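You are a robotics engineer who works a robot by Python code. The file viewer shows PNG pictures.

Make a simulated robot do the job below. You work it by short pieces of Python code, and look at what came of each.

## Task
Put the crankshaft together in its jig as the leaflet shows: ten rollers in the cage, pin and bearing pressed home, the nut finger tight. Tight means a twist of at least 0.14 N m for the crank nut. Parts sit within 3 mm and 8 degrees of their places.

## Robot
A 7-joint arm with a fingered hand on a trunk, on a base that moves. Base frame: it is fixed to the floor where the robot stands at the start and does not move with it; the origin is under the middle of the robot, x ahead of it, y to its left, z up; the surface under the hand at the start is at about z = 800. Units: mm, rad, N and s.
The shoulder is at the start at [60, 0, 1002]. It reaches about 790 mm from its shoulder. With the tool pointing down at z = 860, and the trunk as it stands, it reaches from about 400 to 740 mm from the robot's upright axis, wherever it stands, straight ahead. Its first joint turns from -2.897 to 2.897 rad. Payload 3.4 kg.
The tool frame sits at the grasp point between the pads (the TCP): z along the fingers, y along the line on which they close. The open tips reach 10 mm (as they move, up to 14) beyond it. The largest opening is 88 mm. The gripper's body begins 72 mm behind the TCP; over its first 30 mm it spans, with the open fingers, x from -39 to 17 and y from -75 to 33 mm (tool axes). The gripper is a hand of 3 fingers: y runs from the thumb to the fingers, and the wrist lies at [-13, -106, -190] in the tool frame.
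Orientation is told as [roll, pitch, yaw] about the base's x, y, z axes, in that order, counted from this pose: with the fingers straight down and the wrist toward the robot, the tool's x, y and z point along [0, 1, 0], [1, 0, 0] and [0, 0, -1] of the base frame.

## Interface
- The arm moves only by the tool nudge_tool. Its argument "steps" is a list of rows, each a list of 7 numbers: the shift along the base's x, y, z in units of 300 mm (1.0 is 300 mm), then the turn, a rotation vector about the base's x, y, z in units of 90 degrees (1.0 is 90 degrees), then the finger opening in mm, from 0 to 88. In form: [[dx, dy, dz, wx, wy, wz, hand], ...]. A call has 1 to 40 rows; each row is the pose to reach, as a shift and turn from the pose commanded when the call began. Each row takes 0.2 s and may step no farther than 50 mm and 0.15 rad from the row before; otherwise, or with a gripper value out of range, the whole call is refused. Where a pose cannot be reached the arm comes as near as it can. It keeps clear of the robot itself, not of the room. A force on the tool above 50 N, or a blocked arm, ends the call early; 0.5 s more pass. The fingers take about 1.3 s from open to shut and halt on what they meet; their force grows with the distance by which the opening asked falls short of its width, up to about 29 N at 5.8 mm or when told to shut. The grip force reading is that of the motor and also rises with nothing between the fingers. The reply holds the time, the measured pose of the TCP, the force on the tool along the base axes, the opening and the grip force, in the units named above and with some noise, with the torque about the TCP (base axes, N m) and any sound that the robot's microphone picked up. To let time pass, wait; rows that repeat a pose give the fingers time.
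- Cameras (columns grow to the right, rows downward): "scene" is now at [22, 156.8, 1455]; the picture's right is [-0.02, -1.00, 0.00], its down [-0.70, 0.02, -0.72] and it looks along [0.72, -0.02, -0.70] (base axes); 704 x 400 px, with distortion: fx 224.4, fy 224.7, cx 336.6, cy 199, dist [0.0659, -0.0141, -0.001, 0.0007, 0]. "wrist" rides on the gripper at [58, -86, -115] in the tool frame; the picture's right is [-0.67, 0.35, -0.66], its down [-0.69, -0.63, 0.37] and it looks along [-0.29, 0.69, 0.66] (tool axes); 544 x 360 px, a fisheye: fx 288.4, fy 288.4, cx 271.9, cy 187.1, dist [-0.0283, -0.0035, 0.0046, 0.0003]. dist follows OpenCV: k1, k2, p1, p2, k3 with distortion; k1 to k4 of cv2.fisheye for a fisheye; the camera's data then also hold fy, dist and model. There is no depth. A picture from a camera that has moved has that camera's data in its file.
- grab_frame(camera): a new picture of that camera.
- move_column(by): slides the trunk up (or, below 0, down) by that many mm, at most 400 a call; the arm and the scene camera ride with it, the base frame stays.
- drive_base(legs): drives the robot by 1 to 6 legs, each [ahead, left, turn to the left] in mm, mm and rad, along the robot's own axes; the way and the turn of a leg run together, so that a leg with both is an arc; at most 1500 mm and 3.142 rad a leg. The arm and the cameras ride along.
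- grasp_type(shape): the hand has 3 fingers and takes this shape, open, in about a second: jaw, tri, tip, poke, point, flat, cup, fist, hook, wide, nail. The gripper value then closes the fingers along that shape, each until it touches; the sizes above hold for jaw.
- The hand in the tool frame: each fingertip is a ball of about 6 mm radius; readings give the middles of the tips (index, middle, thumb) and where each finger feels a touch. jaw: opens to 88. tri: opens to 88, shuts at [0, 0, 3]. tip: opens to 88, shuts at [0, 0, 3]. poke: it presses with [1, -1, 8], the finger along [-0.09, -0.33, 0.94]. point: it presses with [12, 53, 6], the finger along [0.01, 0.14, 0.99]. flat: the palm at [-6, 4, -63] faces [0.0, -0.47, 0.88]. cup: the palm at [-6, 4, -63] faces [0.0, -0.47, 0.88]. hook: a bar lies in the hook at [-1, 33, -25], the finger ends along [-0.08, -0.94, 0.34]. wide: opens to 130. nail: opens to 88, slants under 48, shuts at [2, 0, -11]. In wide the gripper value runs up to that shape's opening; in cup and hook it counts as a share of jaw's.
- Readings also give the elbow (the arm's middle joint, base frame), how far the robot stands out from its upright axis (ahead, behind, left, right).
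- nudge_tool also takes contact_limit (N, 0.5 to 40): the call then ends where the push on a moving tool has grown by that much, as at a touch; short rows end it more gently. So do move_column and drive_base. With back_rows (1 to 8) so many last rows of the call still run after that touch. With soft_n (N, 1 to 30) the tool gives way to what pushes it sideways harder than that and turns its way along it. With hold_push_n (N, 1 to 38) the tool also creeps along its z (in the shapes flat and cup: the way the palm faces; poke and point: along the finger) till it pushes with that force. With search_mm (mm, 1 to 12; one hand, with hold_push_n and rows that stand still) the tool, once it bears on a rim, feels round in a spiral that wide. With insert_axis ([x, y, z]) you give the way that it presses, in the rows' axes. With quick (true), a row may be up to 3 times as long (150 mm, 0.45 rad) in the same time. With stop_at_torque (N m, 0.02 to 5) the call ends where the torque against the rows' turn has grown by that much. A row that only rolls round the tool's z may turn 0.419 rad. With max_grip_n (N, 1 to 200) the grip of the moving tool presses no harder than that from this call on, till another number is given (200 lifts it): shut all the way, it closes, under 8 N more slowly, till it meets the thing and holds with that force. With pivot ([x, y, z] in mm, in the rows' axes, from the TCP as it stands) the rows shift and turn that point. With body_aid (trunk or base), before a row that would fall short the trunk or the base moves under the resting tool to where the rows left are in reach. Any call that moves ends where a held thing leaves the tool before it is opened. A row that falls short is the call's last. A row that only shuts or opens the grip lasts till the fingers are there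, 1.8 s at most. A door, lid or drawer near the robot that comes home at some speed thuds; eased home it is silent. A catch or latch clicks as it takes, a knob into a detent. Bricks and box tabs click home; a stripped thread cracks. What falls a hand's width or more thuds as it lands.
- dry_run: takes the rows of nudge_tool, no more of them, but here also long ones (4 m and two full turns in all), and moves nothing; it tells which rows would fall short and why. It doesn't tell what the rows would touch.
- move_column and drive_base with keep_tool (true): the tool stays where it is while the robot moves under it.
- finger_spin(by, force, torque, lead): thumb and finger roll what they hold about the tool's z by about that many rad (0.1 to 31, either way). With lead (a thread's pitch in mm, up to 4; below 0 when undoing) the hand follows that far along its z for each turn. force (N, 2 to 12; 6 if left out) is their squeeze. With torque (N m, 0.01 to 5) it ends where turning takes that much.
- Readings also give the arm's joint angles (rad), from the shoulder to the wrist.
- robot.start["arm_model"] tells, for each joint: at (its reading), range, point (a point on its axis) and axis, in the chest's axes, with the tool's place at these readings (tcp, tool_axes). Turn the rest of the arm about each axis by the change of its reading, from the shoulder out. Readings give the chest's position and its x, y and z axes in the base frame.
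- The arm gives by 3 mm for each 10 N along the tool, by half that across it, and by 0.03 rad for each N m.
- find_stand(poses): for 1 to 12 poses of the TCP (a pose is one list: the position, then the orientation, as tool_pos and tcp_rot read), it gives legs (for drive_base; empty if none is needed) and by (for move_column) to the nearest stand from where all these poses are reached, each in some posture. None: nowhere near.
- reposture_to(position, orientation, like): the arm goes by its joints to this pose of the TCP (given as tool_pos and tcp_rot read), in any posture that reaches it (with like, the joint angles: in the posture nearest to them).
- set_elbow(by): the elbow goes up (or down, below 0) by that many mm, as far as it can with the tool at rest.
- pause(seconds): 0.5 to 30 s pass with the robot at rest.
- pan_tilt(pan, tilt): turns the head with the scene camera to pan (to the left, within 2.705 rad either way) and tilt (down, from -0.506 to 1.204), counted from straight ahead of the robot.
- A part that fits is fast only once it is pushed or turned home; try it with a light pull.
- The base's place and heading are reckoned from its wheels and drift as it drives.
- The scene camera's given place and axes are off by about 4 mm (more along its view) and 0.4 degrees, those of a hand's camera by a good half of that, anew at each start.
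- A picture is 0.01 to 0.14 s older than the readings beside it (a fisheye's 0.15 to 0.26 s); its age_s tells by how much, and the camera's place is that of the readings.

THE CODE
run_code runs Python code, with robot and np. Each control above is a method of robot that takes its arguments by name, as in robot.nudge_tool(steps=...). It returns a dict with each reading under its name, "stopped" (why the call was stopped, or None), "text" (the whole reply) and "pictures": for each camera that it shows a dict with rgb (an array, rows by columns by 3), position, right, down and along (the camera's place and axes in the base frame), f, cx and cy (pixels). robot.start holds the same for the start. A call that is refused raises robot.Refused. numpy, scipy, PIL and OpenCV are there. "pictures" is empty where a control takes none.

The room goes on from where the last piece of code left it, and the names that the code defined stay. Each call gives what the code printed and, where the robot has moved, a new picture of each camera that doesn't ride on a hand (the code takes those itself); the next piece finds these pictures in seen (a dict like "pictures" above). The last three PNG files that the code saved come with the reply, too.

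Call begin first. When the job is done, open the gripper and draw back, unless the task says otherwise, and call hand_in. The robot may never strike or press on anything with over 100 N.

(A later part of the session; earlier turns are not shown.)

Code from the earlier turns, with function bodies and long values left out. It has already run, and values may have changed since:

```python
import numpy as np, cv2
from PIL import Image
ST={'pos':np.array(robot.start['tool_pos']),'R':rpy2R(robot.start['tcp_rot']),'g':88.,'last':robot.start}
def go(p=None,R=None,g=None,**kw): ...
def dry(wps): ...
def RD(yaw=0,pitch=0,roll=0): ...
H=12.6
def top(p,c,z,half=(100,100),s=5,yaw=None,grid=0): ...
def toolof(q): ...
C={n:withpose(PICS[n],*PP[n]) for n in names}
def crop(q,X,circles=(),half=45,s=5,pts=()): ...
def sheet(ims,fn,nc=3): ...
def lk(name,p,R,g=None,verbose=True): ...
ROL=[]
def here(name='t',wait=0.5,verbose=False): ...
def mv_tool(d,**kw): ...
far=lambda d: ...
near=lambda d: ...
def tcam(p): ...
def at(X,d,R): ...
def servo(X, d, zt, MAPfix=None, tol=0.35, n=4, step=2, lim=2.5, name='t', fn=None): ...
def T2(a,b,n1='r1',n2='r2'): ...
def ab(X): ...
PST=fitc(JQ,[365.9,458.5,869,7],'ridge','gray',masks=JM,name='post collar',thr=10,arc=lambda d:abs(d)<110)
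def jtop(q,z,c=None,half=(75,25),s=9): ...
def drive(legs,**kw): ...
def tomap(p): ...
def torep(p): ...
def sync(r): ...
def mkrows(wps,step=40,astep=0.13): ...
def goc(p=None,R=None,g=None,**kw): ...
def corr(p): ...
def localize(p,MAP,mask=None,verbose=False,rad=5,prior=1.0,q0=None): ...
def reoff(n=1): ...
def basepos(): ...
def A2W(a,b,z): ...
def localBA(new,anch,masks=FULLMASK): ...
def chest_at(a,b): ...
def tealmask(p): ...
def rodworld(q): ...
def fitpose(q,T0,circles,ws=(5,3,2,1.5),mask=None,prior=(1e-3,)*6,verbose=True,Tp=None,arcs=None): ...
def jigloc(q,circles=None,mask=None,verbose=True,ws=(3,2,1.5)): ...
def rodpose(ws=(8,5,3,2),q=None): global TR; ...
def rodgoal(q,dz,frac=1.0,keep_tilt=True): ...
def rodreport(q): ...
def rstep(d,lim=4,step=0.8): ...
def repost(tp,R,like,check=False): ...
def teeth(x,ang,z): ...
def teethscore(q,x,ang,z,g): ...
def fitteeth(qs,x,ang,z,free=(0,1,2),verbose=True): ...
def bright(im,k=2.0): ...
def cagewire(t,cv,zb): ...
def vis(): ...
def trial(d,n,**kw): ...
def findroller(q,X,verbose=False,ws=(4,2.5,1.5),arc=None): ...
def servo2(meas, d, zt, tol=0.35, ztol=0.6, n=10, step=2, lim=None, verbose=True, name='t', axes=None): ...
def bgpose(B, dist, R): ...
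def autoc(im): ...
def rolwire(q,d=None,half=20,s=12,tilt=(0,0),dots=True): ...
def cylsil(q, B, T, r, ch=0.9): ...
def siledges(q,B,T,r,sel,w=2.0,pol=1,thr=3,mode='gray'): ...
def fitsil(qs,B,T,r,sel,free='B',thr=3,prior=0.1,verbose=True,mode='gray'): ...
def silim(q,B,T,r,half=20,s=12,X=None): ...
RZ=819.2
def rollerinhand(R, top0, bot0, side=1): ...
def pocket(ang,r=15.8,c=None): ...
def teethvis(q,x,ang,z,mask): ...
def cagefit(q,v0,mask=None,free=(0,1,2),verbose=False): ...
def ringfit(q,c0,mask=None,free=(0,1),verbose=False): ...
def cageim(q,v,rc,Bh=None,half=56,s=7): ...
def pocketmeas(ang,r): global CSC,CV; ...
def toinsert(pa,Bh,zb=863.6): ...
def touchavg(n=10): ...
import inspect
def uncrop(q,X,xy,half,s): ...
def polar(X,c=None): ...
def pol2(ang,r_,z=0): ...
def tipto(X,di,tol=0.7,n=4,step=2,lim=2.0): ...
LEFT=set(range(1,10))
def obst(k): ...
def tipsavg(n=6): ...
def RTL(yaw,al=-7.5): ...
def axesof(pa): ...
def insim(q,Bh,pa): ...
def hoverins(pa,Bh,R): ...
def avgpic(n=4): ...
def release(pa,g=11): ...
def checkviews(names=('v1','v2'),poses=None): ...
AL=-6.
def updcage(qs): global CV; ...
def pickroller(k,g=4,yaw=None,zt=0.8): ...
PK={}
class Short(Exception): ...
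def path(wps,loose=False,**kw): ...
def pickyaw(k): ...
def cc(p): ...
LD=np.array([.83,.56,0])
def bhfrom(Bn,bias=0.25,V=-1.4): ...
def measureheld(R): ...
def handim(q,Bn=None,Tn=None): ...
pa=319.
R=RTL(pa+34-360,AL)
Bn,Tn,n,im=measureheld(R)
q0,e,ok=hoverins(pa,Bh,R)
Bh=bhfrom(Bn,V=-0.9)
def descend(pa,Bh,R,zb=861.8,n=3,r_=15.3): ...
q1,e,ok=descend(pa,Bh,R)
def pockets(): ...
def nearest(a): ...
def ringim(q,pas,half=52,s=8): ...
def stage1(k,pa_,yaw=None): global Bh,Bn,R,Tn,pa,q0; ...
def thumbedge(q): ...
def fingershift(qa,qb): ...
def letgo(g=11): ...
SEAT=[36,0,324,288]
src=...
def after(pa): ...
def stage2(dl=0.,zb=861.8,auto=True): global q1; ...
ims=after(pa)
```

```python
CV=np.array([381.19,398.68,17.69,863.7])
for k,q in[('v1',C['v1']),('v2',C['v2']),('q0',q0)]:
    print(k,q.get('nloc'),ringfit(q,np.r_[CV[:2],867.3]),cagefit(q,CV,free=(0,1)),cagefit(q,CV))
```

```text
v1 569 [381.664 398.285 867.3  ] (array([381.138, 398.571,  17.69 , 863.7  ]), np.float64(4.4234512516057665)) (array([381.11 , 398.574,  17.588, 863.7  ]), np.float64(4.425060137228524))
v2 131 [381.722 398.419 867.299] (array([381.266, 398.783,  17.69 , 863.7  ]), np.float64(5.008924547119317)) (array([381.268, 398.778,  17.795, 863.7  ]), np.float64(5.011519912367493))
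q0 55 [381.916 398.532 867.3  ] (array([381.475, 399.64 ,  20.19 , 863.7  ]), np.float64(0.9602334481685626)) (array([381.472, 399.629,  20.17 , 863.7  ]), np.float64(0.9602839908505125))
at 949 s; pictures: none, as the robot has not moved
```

```python
_pm0=pocketmeas
USE={'ring':True}
def setref(qs):
    USE['rc']=np.mean([ringfit(q,np.r_[CV[:2],867.3]) for q in qs],0);USE['cv']=CV.copy();print('ring',USE['rc'].round(2),'cage',CV.round(2))
setref([C['v1'],C['v2']])
def pocketmeas(ang,r):
    if not USE['ring']:return _pm0(ang,r)
    def m(q):
        global CV
        try:d=ringfit(q,USE['rc'])[:2]-USE['rc'][:2]
        except Exception as ex:d=np.zeros(2);print('[ring fit failed]')
        if np.linalg.norm(d)>1.6:print('[ring off',d.round(2),']')
        CV=USE['cv'].copy();CV[:2]+=d
        k=np.round((ang-CV[2]-18)/36);return pocket(CV[2]+18+36*k,r,CV)
    return m
held,ok=stage2()
```

```text
ring [381.69 398.35 867.3 ] cage [381.19 398.68  17.69 863.7 ]
  err [-0.87 -0.41 -3.83];stopped=stopped in row 4: the force on the tool changed by as much as was asked; the commanded pose now lies on the row's line, as far along as the tool got | clock=950.8 | tool_pos=[369.6, 392.1, 877.4] | tcp_rot=[-0.005, -0.104, 1.219] | ft_force=[-0.2, 0.7, 1.0] | ft_torque=[-0.03, 0.03, 0.02] | finger_gap=5.5 | grip_force=2.8 {"joints allow a turn about the tool's z of": [6.283, -2.967], 'stopped in row 4': "the force on the tool changed by as much as was asked; the commanded pose now lies on the row's line, as far along as the tool got"}
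 stopped [ 0.14 -0.79 -0.7 ]
tang,rad,z err [ 0.72  0.35 -0.7 ] cage [381.177 398.776  17.69  863.7  ] 1.0 [None, None, [0.4, -11.1, 10.8]] [-0.82, -0.07, 1.73]
held False ok False [[0.98, 0.5, -0.5], [0.97, -1.5, 0.25]]
at 951 s; pictures: scene, a.png
```

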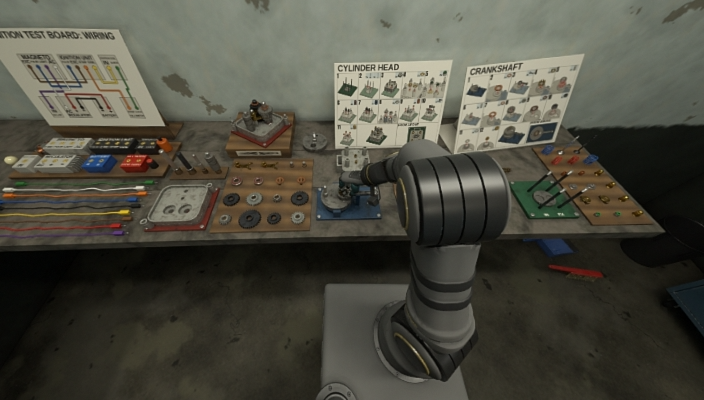

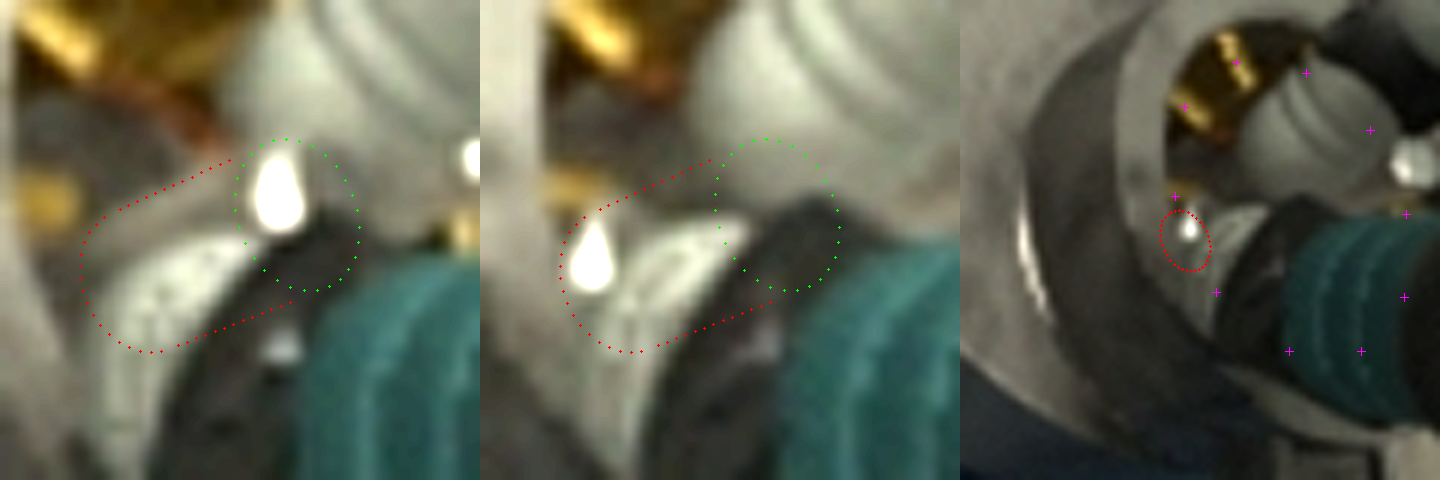

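```python
_after0=after
def after(pa):
    global CV
    CV=USE['cv'].copy();ims=_after0(pa);setref([C['v1'],C['v2']]);return ims
ims=after(pa);SEAT.append(216);sheet(ims,'b.png',nc=2)
print(stage1(6,180,yaw=nearest(180)+34-180));print(fingershift(C['h'],q0))
```

```text
loc 599 [-0.51  -1.543  0.723  0.655 -0.002  0.192] 0.13
loc 134 [-0.996 -0.785 -0.446 -0.347 -0.303  0.335] 0.25
[(array([381.6 , 398.04,  14.87, 863.7 ]), np.float64(4.7)), (array([381.59, 398.3 ,  14.99, 863.7 ]), np.float64(5.1))]
ring [381.69 398.3  867.3 ] cage [381.6  398.17  14.93 863.7 ]
pocket 176.92902486881354 yaw 30.929024868813542
yaw 15 roller at [540.658  84.944] vs [540.152  84.681]
pick err [ 0.27  0.08 -0.02] True
top in tool [ 0.3  -0.22  0.85] axis [ 0.001 -0.105  0.994]
tips [[0.8, 7.1, 2.9], [0.4, -9.8, 2.2]] touch [[0.8, 3.0, 2.3], [0.2, -3.8, 2.0]] gap 8.5 grip 2.6
sil B [  0.169   0.937 -14.776] T [ 0.367  0.546 -0.853] r 3.5 n 18 rms 0.1
lateral bottom exp -0.9 meas -0.38 top exp -0.08 meas 0.02 n 18
tips [[0.8, 7.1, 2.9], [-0.1, -9.1, 1.9]] touch [[1.0, 3.6, 3.1], [0.6, -4.0, 2.7]] gap 6.2 grip 1.9
V -2.01 Bh [ 1.02 -1.74 14.78]
  err [-1.99 -0.   -6.21];  err [ 1.24 -0.02 -0.48];  err [-0.47  0.12 -0.13]; ok
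  err [-0.58  0.08 -4.5 ];  err [-0.95  0.05 -0.34];  err [ 0.26 -0.34  0.19];  err [ 0.38 -0.34  0.1 ];  err [-0.61  0.93  0.42];  err [-0.52 -0.24 -0.29];  err [ 0.45 -0.37  0.15];  err [ 0.4  -0.34  0.27];  err [ 0.27 -0.37  0.45];  err [-0.36  0.9   0.33];  err [ 0.33  0.3  -0.78];  err [ 0.12  0.32 -0.4 ]; ok
tang,rad,z err -0.32778698600309714 -0.10661490716886936 -0.39888390535190865 cage [381.547 398.149  14.929 863.7  ] 0.9602161986448876
tips [[0.8, 7.1, 2.9], [-0.1, -9.1, 1.9]] touch [[1.4, 3.4, 3.3], [-0.5, -3.7, 3.3]] gap 6.2 grip 2.1
True
[[1.0, -0.25, 0.25], [0.83, 0.0, 0.0]]
at 1011 s; pictures: scene, b.png, a.png
```

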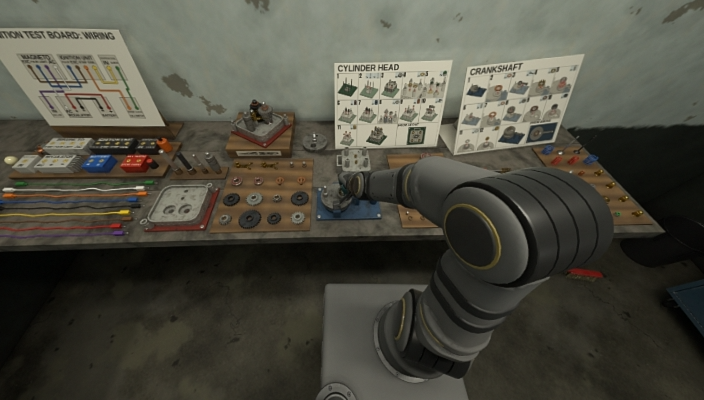

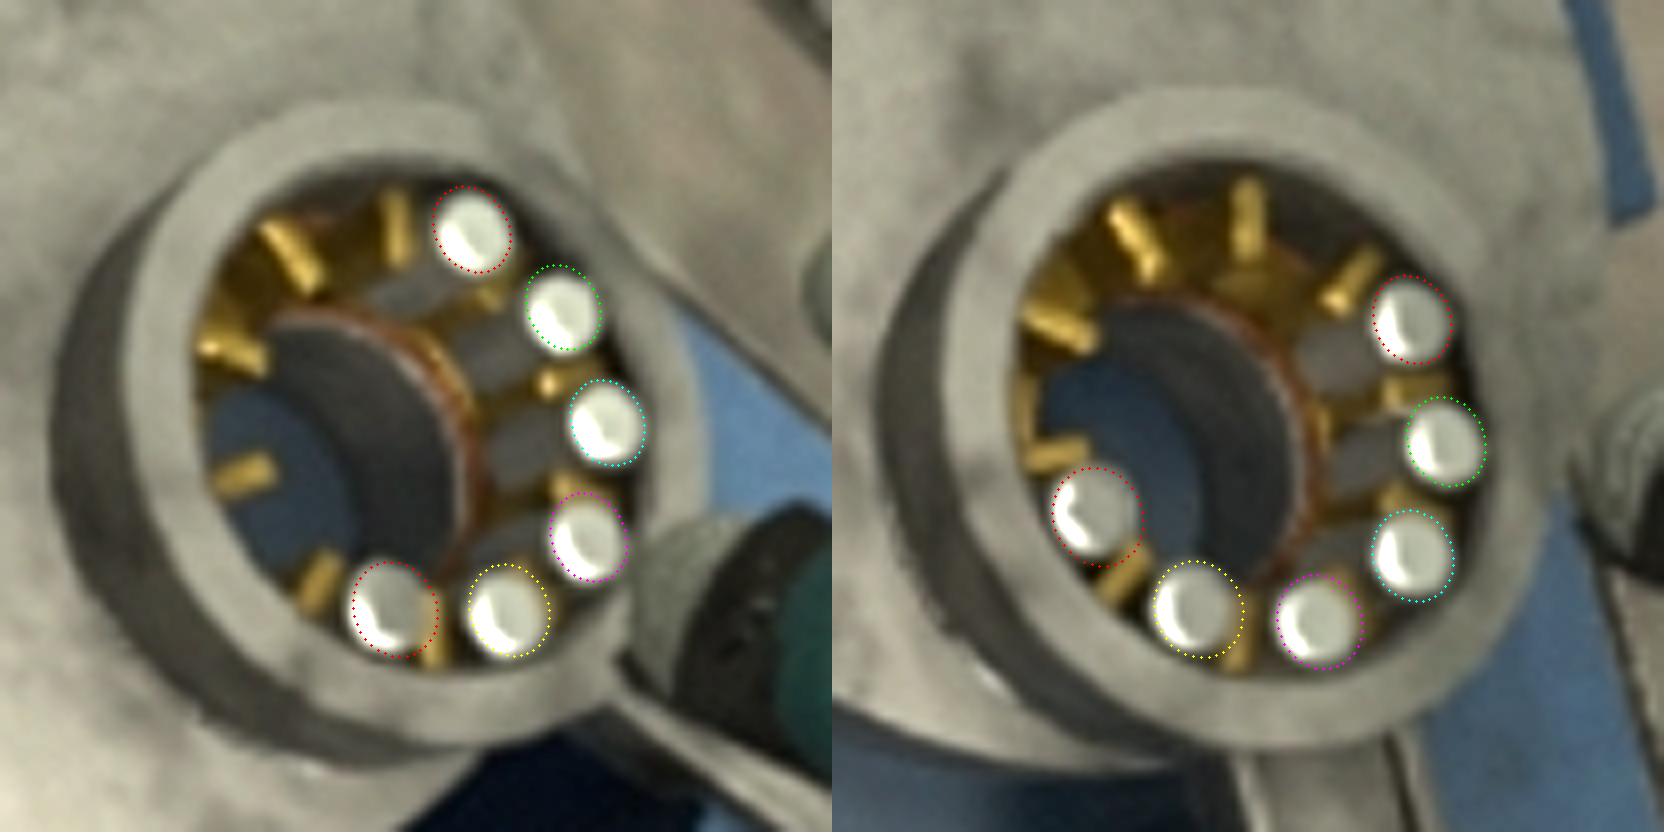

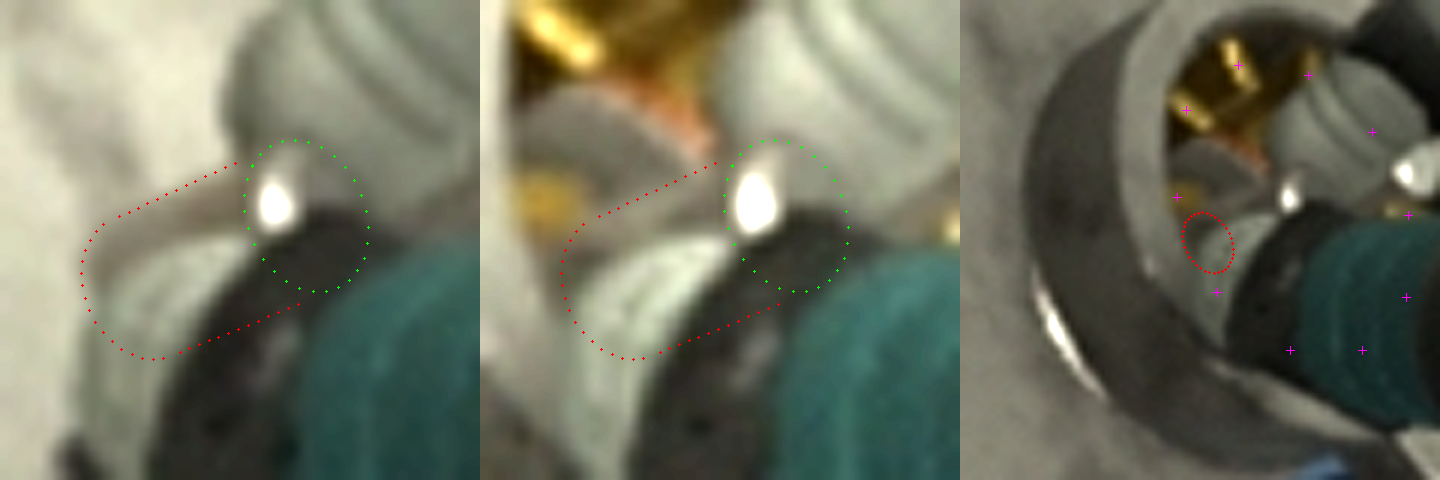

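```python
R=RTL(pa+34-180,-3)
q0,e,ok=hoverins(pa,Bh,R);fs=fingershift(C['h'],q0);print(fs)
if ok and max(abs(fs[0][1]),abs(fs[0][2]))<1.01:held,ok=stage2()
else:sheet([handim(q0,Bn,Tn),insim(q0,Bh,pa)],'a.png',nc=2)
```

```text
err [-1.07  0.57 -7.19];  err [-1.27  0.79  1.06];  err [ 0.78  0.36 -0.38];  err [ 0.31 -0.5  -0.14]; ok
  err [-0.02 -0.43 -4.26];  err [-0.17 -0.56 -0.29];  err [-0.02  0.32  0.6 ]; ok
tang,rad,z err -0.31370863326904785 0.033101293666353365 0.6012080567487601 cage [381.547 398.238  14.929 863.7  ] 0.9602161986448876
[[0.99, -0.25, 0.25], [0.77, 2.0, 1.5]]
  err [ 0.03  0.33 -2.88];stopped=stopped in row 3: the force on the tool changed by as much as was asked; the commanded pose now lies on the row's line, as far along as the tool got | clock=1020.9 | tool_pos=[366.1, 401.2, 877.3] | tcp_rot=[-0.002, -0.052, 0.542] | ft_force=[0.2, -0.3, 2.5] | ft_torque=[0.03, 0.03, -0.01] | finger_gap=6.0 | grip_force=2.6 {"joints allow a turn about the tool's z of": [0.0, 0.0], 'stopped in row 3': "the force on the tool changed by as much as was asked; the commanded pose now lies on the row's line, as far along as the tool got"}
 stopped [-0.288 -0.211 -0.897]
tang,rad,z err [ 0.23  0.28 -0.9 ] cage [381.269 398.186  14.929 863.7  ] 1.0 None [-0.14, -0.35, 1.07]
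held False ok False [[0.97, 0.75, -0.25], [0.98, 0.25, 0.5]]
at 1022 s; pictures: scene, a.png
```

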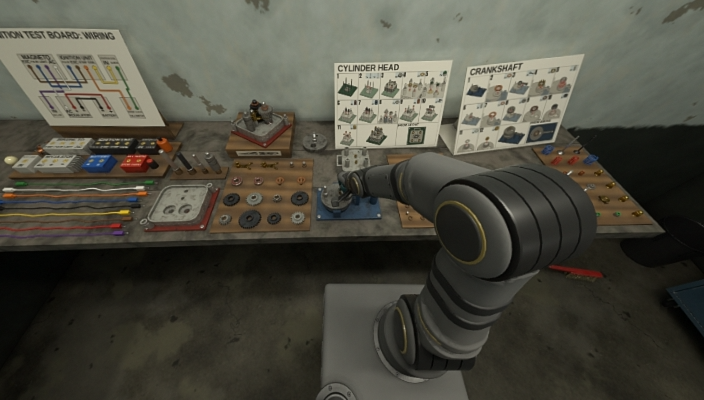

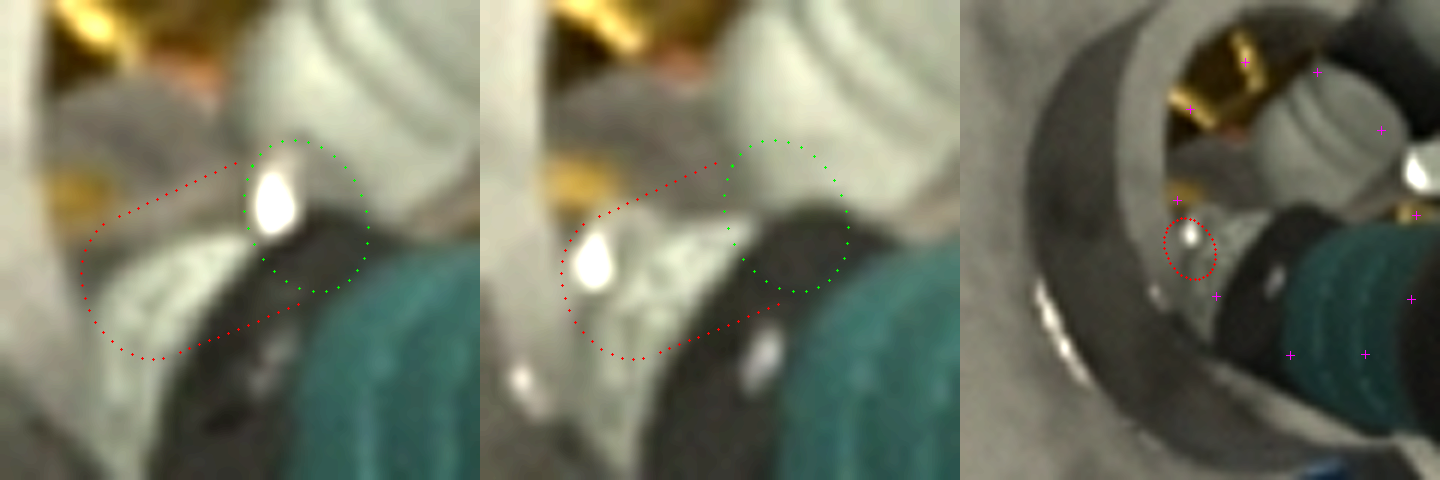

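```python
ims=after(pa);SEAT.append(178);sheet(ims,'b.png',nc=2)
src=inspect.getsource(stage1).replace('yaw=None):','yaw=None,al=-6):').replace('R=RTL(y,AL)','R=RTL(y,al)');exec(src)
print(stage1(7,142,yaw=nearest(142)+34-180,al=-3.5));print(fingershift(C['h'],q0))
```

```text
loc 560 [0.01  0.582 0.404 0.616 0.025 0.338] 0.14
loc 134 [-0.921 -2.     0.288  0.808 -0.391  0.232] 0.26
[(array([381.66, 397.91,  13.25, 863.7 ]), np.float64(4.4)), (array([381.6 , 398.23,  12.96, 863.7 ]), np.float64(4.9))]
ring [381.67 398.17 867.3 ] cage [381.63 398.08  13.1  863.7 ]
pocket 139.09953144098563 yaw -6.900468559014371
yaw 15 roller at [557.919  51.645] vs [557.516  51.564]
pick err [-0.05 -0.1   0.35] True
top in tool [ 0.22 -0.53  0.45] axis [-0.004 -0.107  0.994]
tips [[1.5, 9.2, 2.9], [0.2, -7.2, 2.2]] touch [[0.7, 3.9, 2.5], [-0.1, -2.7, 2.8]] gap 7.9 grip 2.7
sil B [ -0.096  -0.213 -14.366] T [ 0.672  0.323 -0.446] r 3.5 n 18 rms 0.13
lateral bottom exp -1.04 meas -0.03 top exp -0.16 meas 0.47 n 18
tips [[1.5, 9.2, 2.9], [0.8, -8.0, 1.2]] touch [[1.4, 4.0, 3.3], [0.8, -2.6, 3.2]] gap 6.8 grip 2.2
V -1.16 Bh [ 0.83 -0.84 14.37]
  err [-2.17  0.47 -6.55];  err [-0.2   0.66  0.02]; ok
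  err [-0.24  0.49 -4.47];  err [-0.19  0.21  0.11]; ok
tang,rad,z err -0.03364769463334365 0.28333223251066747 0.11209056663221872 cage [381.484 398.459  13.1   863.7  ] 0.9602161986448876
tips [[1.1, 8.9, 3.8], [-0.4, -7.4, 2.2]] touch [[0.7, 4.1, 2.8], [-0.5, -2.5, 3.6]] gap 2.9 grip 1.1
True
[[0.99, 0.25, -0.5], [0.87, 1.0, 2.5]]
at 1065 s; pictures: scene, b.png, a.png
```

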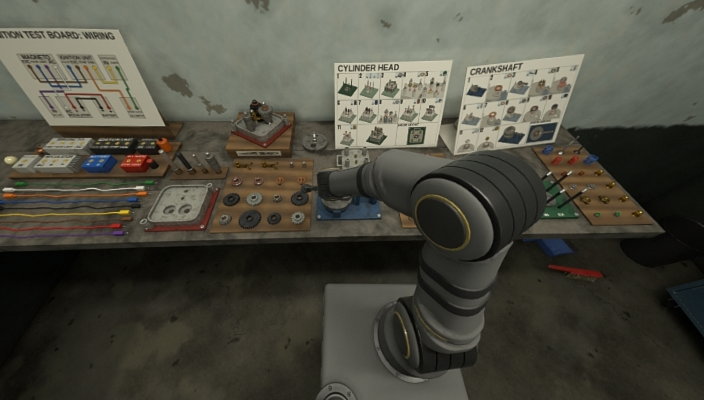

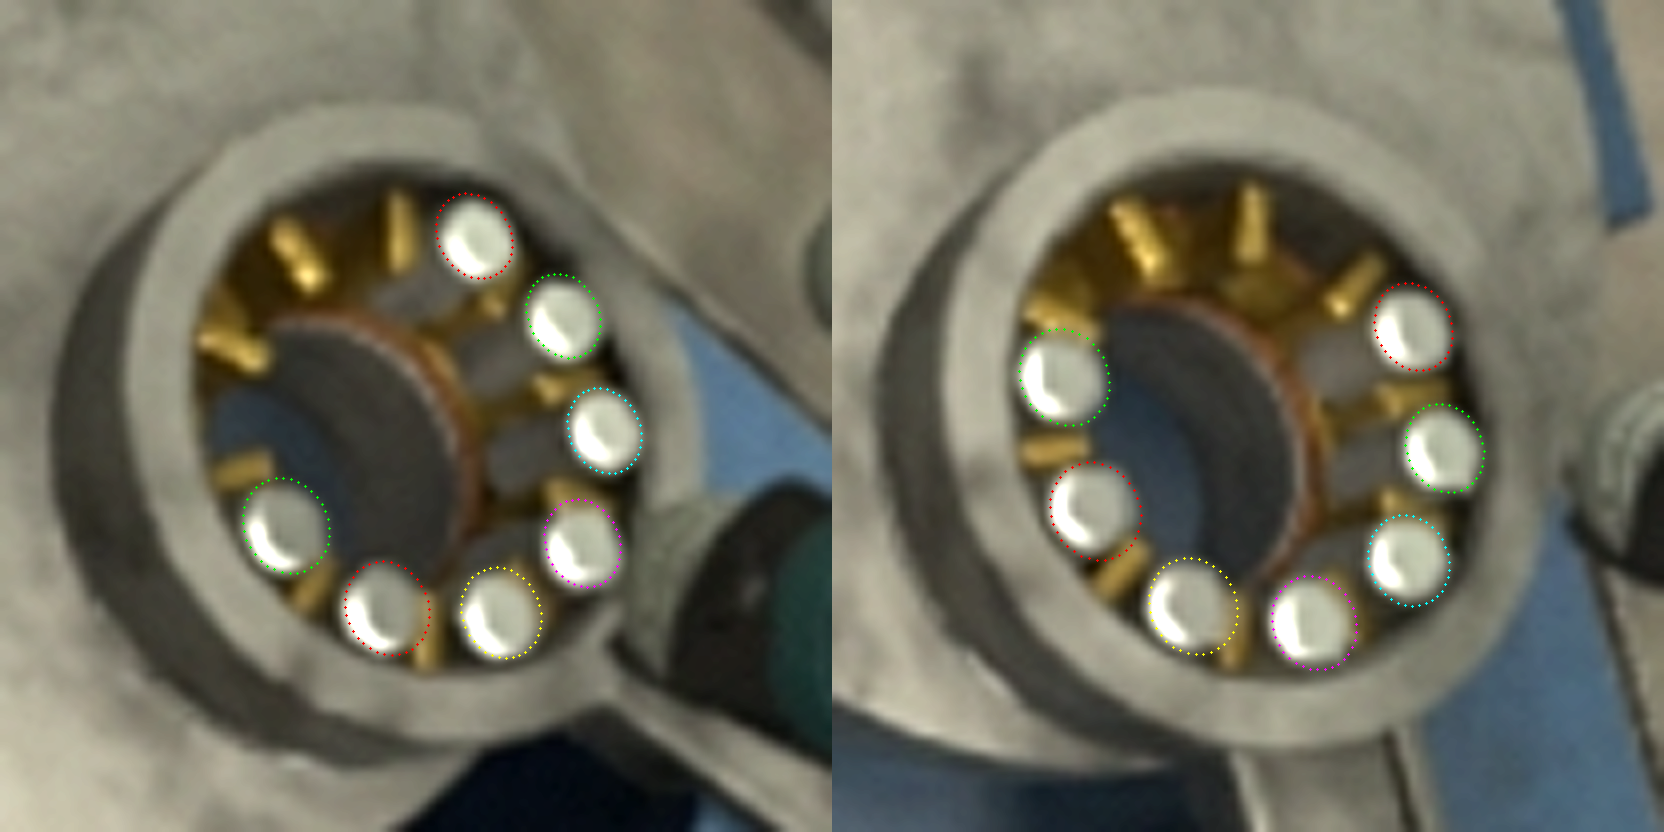

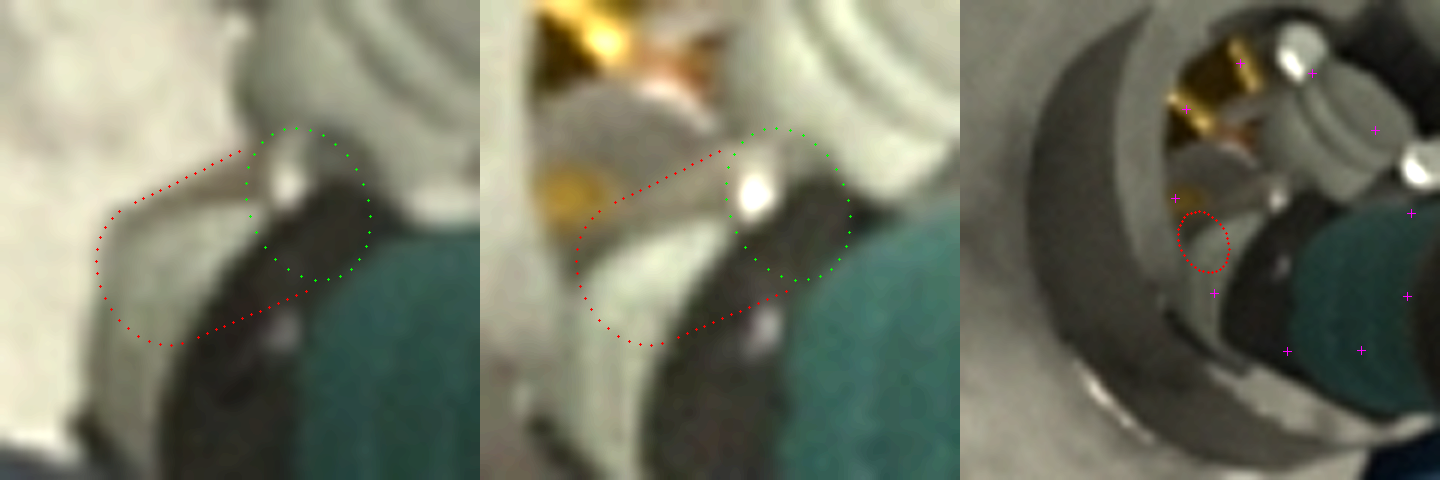

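```python
held,ok=stage2()
```

```text
err [-0.14  0.16 -3.43];stopped=stopped in row 3: the force on the tool changed by as much as was asked; the commanded pose now lies on the row's line, as far along as the tool got | clock=1066.7 | tool_pos=[369.5, 408.5, 877.7] | tcp_rot=[0.003, -0.069, -0.119] | ft_force=[-0.9, 0.0, -0.6] | ft_torque=[0.02, 0.01, 0.01] | finger_gap=5.4 | grip_force=0.6 {"joints allow a turn about the tool's z of": [2.793, -0.524], 'stopped in row 3': "the force on the tool changed by as much as was asked; the commanded pose now lies on the row's line, as far along as the tool got"}
 stopped [-0.548  0.668 -2.464]
tang,rad,z err [-0.15  0.85 -2.46] cage [381.367 398.416  13.1   863.7  ] 1.0 None [-0.44, 0.27, 0.15]
held False ok False [[0.98, -0.5, 2.0], [0.99, 0.0, -0.25]]
at 1067 s; pictures: scene, a.png
```

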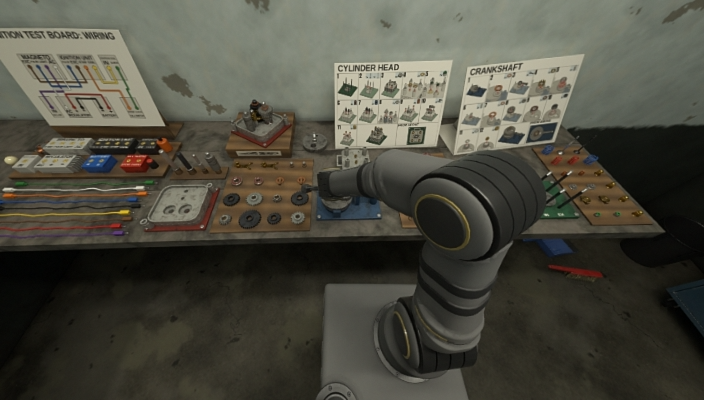

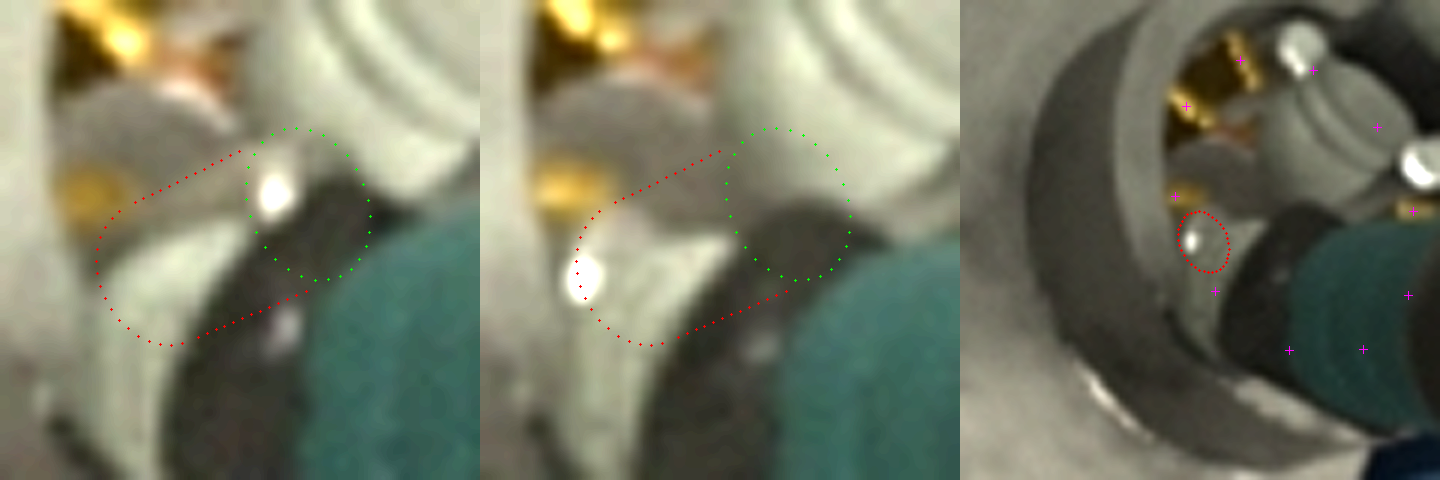

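```python
ims=after(pa);SEAT.append(140);sheet(ims,'b.png',nc=2)
def postclear(p,R):
    # least distance from the post's top 30 mm to a rough finger model (tool frame)
    best=1e9
    for z in(899,892,885,878,870):
        rel=R.T@(np.r_[PST[:2],z]-p)
        if rel[2]>17:continue
        w=17+max(0,2-rel[2])*0.85;hx=8+max(0,-rel[2])*0.25
        best=min(best,np.hypot(max(abs(rel[0])-hx,0),max(abs(rel[1])-w,0))-(5 if z<899 else 2))
    return best
src=inspect.getsource(hoverins).replace("    path([","    cl=min(postclear(np.r_[cur[:2]*(1-s)+tg[:2]*s,max(cur[2],tg[2]+4)],R) for s in np.linspace(0,1,11));c2=postclear(tg-[0,0,14],R);print('post clearance on the way',round(cl,1),'at depth',round(c2,1))\n    if cl<4 or c2<3:return C['h'],None,False\n    path([",1);exec(src)
print(stage1(8,104,yaw=nearest(104)+34-180,al=-3.5));print(fingershift(C['h'],q0))
```

```text
loc 598 [-0.22  -0.792  1.362  0.145 -0.488 -0.115] 0.15
loc 118 [-0.364 -2.185  0.856 -0.47   0.051  0.261] 0.27
[(array([381.44, 397.44,  11.97, 863.7 ]), np.float64(4.2)), (array([381.48, 397.78,  11.82, 863.7 ]), np.float64(5.1))]
ring [381.7  397.69 867.3 ] cage [381.46 397.63  11.88 863.7 ]
pocket 101.88483027107472 yaw -44.11516972892528
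yaw 15 roller at [509.46   85.434] vs [508.994  85.662]
pick err [-0.47 -0.28  0.3 ] True
top in tool [ 0.15 -0.99  0.46] axis [-0.    -0.099  0.995]
tips [[0.9, 9.5, 4.3], [-0.5, -9.7, 3.0]] touch None gap 3.3 grip 0.1
!! nothing held
False
[[0.99, 0.25, -0.5], [0.87, 1.0, 2.5]]
at 1098 s; pictures: scene, b.png, a.png
```

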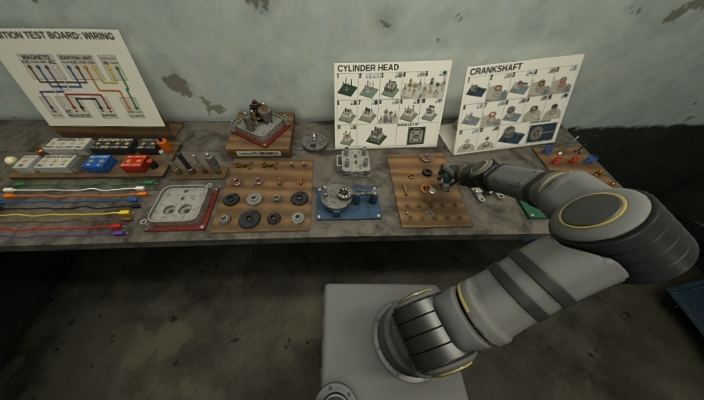

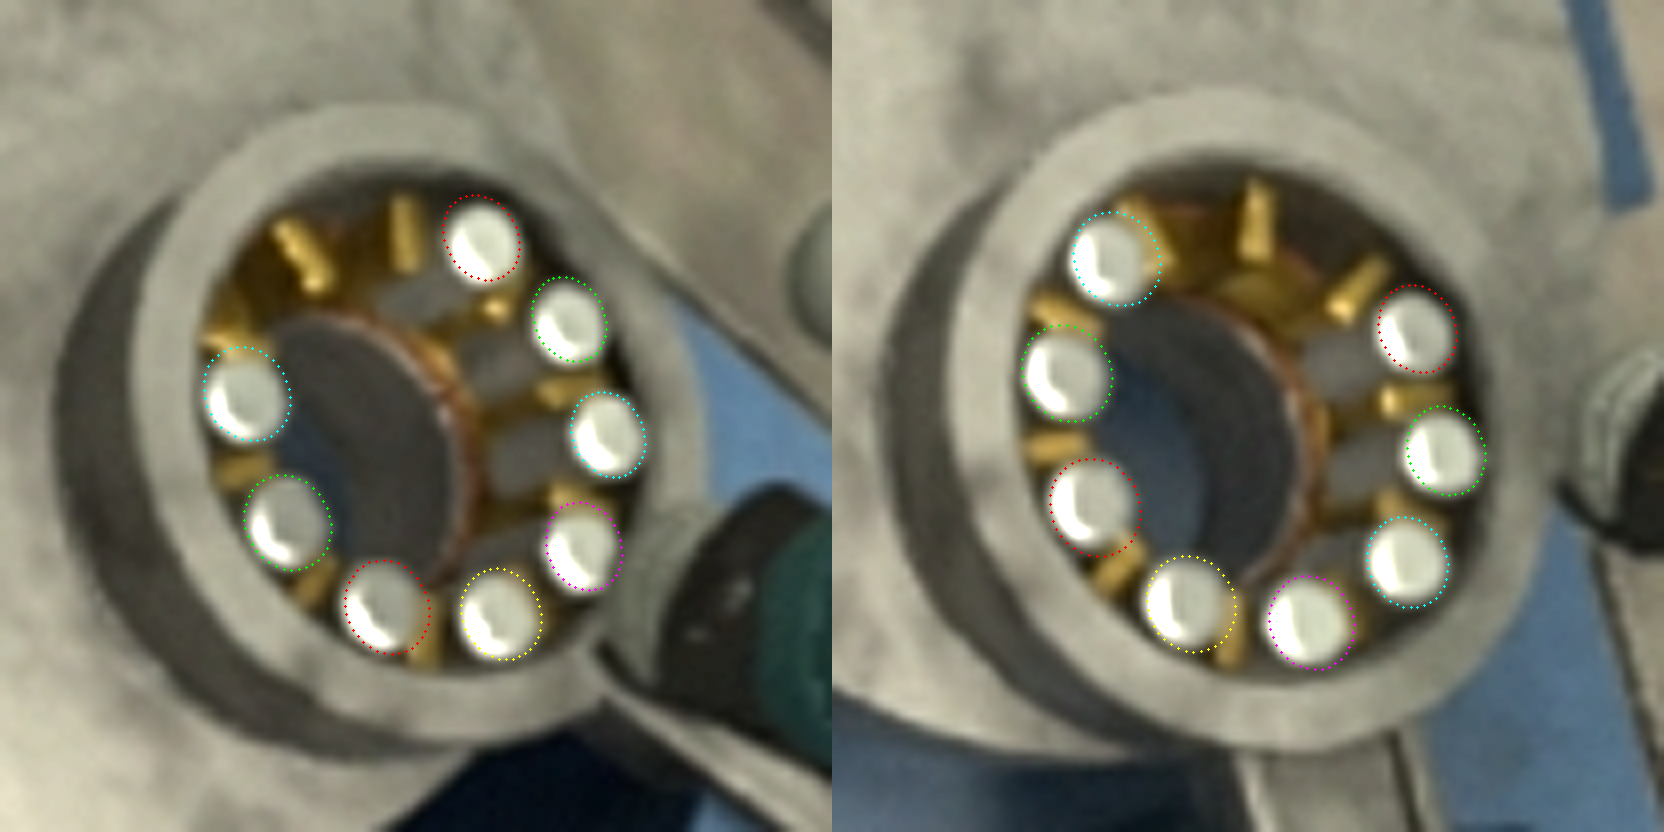

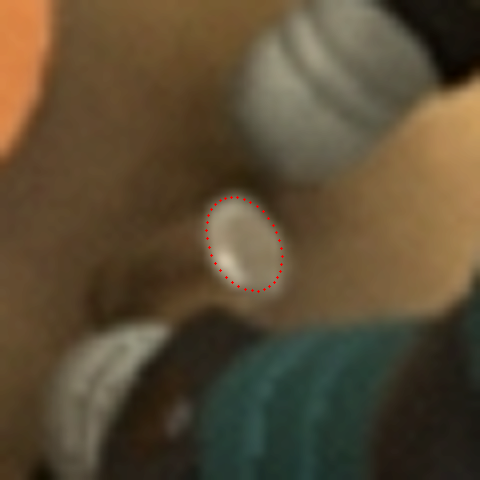

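```python
X0=np.array([509.46,85.43,RZ])
go(ST['pos']+[0,0,8],None,18,quiet=True);q=here('t')
sheet([bright(crop(q,X0,[[*X0,3.3]],half=70,s=6),1.8)],'a.png',nc=1);print(ST['last']['fingertips'],ST['last']['finger_gap'])
```

```text
[[0.1, 14.4, 3.6], [-7.4, -4.3, -39.8], [-0.5, -15.8, 3.4]] 13.6
at 1100 s; pictures: scene, a.png
```

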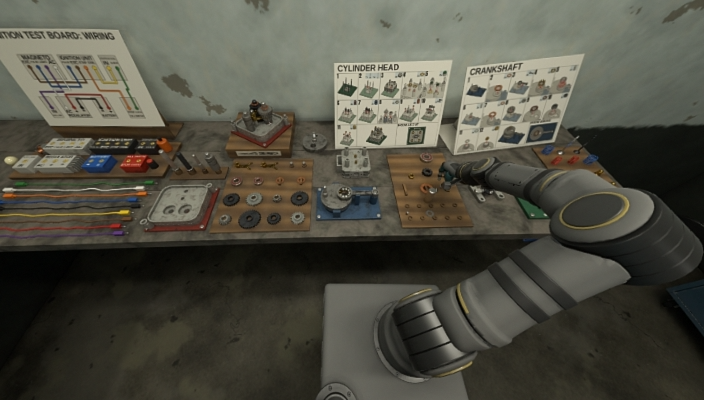

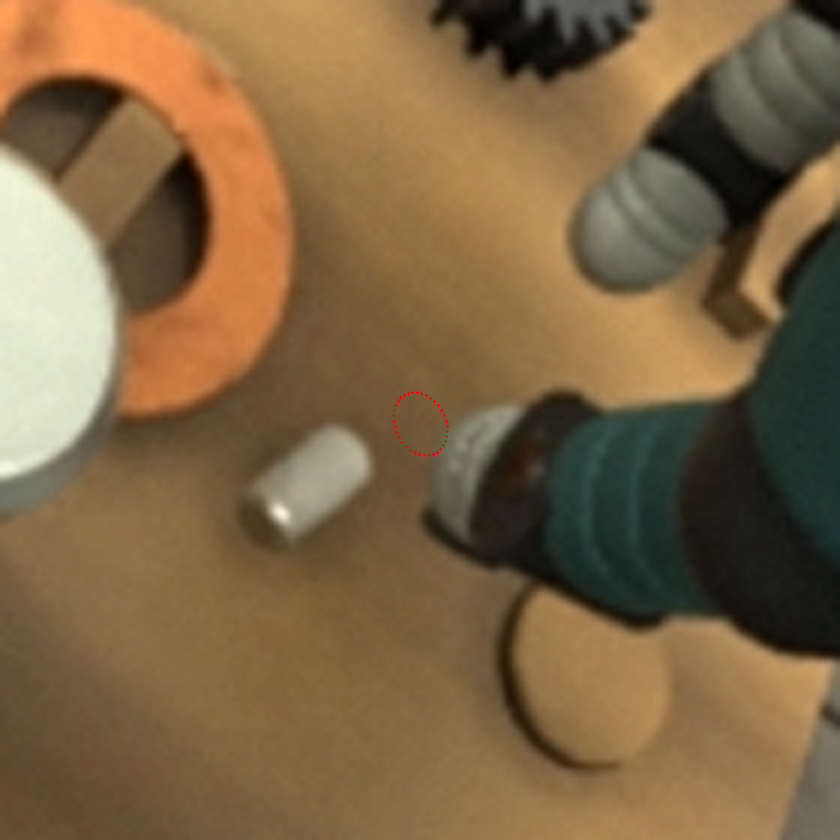

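```python
go(ST['pos']+[0,0,55],quiet=True,step=20)
lk('w1',[530,75,905],RD(H));lk('w2',[520,45,890],RD(-25))
Xl=np.array([500,85,808.7])
sheet([bright(crop(C[k],Xl,half=60,s=7),1.8) for k in('w1','w2')],'a.png',nc=2)
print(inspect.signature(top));print(ab(Xl))
lk('w3',[490,110,960],RD(H))
Image.fromarray(cv2.resize(bright(C['w3']['rgb'],1.5),None,fx=2.5,fy=2.5,interpolation=cv2.INTER_CUBIC)).save('b.png')
```

```text
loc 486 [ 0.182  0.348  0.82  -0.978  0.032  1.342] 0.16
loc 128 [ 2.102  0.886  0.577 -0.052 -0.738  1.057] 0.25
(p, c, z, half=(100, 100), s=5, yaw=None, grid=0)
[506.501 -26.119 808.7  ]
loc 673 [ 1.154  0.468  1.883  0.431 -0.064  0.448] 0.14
at 1107 s; pictures: scene, a.png, b.png
```

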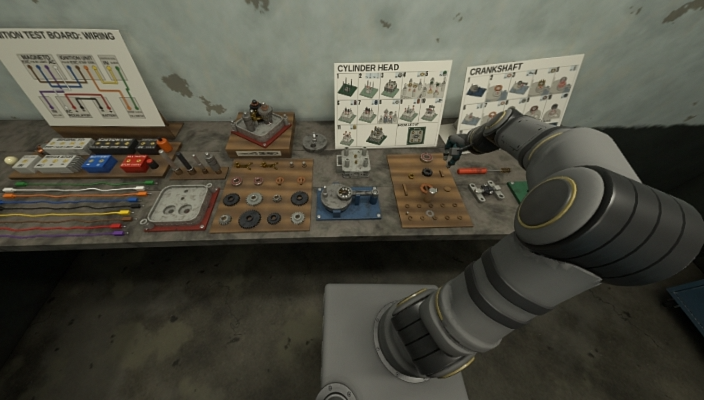

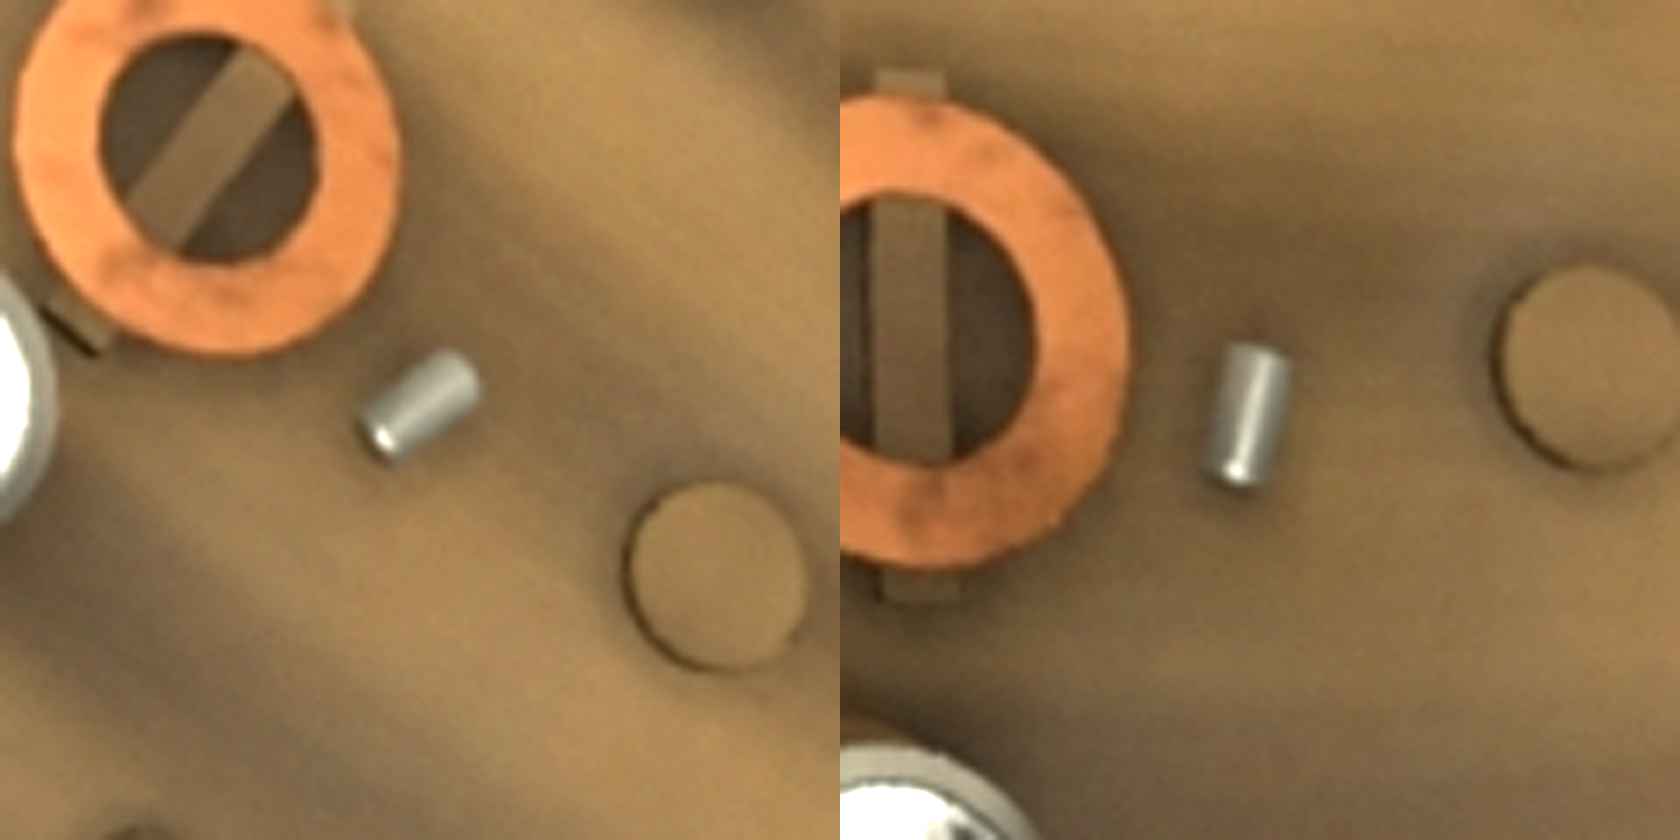

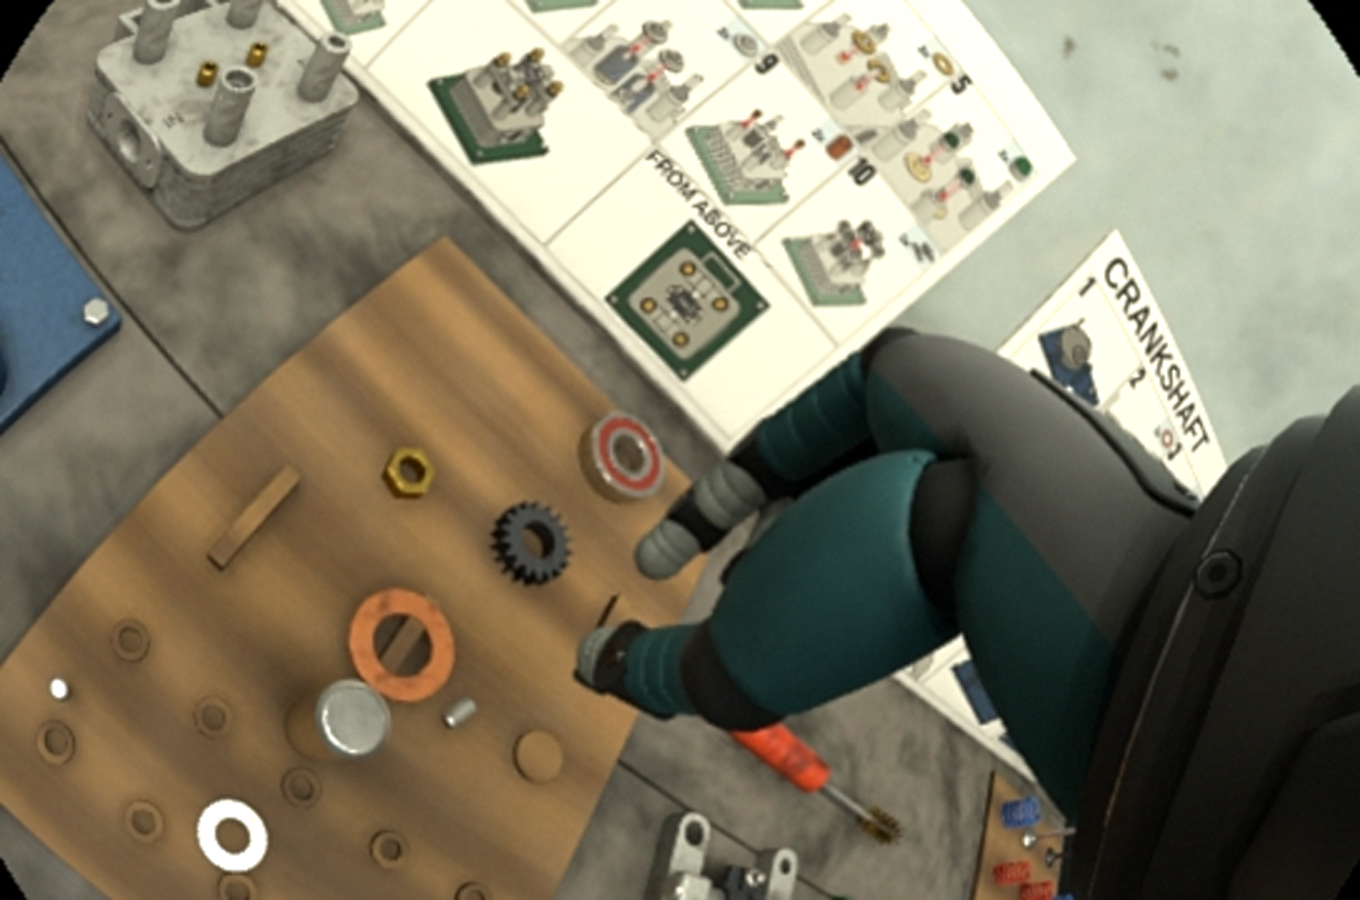

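```python
def pickroller(k,g=4.5,yaw=None,zt=0.8,X0=None):
    y=pickyaw(k)[0] if yaw is None else yaw;R=RTL(y,AL);X0=np.r_[ROL[k][:2],RZ];d=np.array([.3,-.3,zt])
    cur=ST['pos']
    path([(np.r_[cur[:2],max(cur[2],915)],None,None),(np.r_[X0[:2],915],R,18),(np.r_[X0[:2],845],R,18)],step=35,astep=0.12,quiet=True)
    q=here('p');x=findroller(q,X0,ws=(6,4,2.5,1.5));print('yaw',y,'roller at',x[:2],'vs',X0[:2]);
    if np.linalg.norm(x[:2]-X0[:2])>3:print('!! off');return False,[bright(crop(q,x,[x],half=30,s=8),1.5)]
    X0=x[:3]
    q,X,e,ok=servo2(lambda q:findroller(q,X0),d,829,tol=0.8,ztol=1.0,n=4,step=6,verbose=False)
    X0=X[:3]
    q,X,e,ok=servo2(lambda q:findroller(q,X0,ws=(2.5,1.5)),d,RZ-(R@d)[2],tol=(0.35,0.5),axes=(R[:2,0],R[:2,1]/np.linalg.norm(R[:2,1])),ztol=0.35,n=25,step=3,verbose=False)
    print('pick err',e.round(2),ok)
    ims=[bright(crop(q,X,[X],half=30,s=8),1.8)]
    if not ok:return False,ims
    t,Rm=toolof(q);PK['top']=Rm.T@(X[:3]-t);PK['ax']=Rm.T@np.array([0,0,-1.]);print('top in tool',PK['top'].round(2),'axis',PK['ax'].round(3))
    r=go(None,None,g,max_grip_n=2.5,hold=5,quiet=True);tipsavg(2);tc=ST['last'].get('touch')
    if not(tc and tc[0] and tc[2]) or ST['last']['grip_force']<1.2:
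        print('!! no firm grip');ims.append(bright(crop(here('p2'),X,[X],half=30,s=8),1.8));return False,ims
    go(ST['pos']+[0,0,20],step=5,quiet=True);tipsavg(2)
    if not ST['last'].get('touch'):print('!! nothing held');return False,ims
    LEFT.discard(k)
    go(ST['pos']+[0,0,75],step=20,quiet=True)
    return True,ims
dry([(np.r_[ROL[9][:2],915],RTL(15,AL),18),(np.r_[ROL[9][:2],820],RTL(15,AL),18)]);print(ST['last']['joint angles'],ST['last']['finger_gap'],ST['last']['fingertips'])
```

```text
every row is in reach
fingertips at the last pose, as now bent (base frame): [[392.0, 193.0, 818.0], [372.0, 180.0, 860.0], [363.0, 185.0, 816.0]]
[1.121, 0.293, 0.703, 1.806, 0.208, 0.545, -0.654] 13.7 [[0.1, 14.4, 3.6], [-7.4, -4.3, -39.8], [-0.5, -15.8, 3.4]]
at 1107 s; pictures: scene
```

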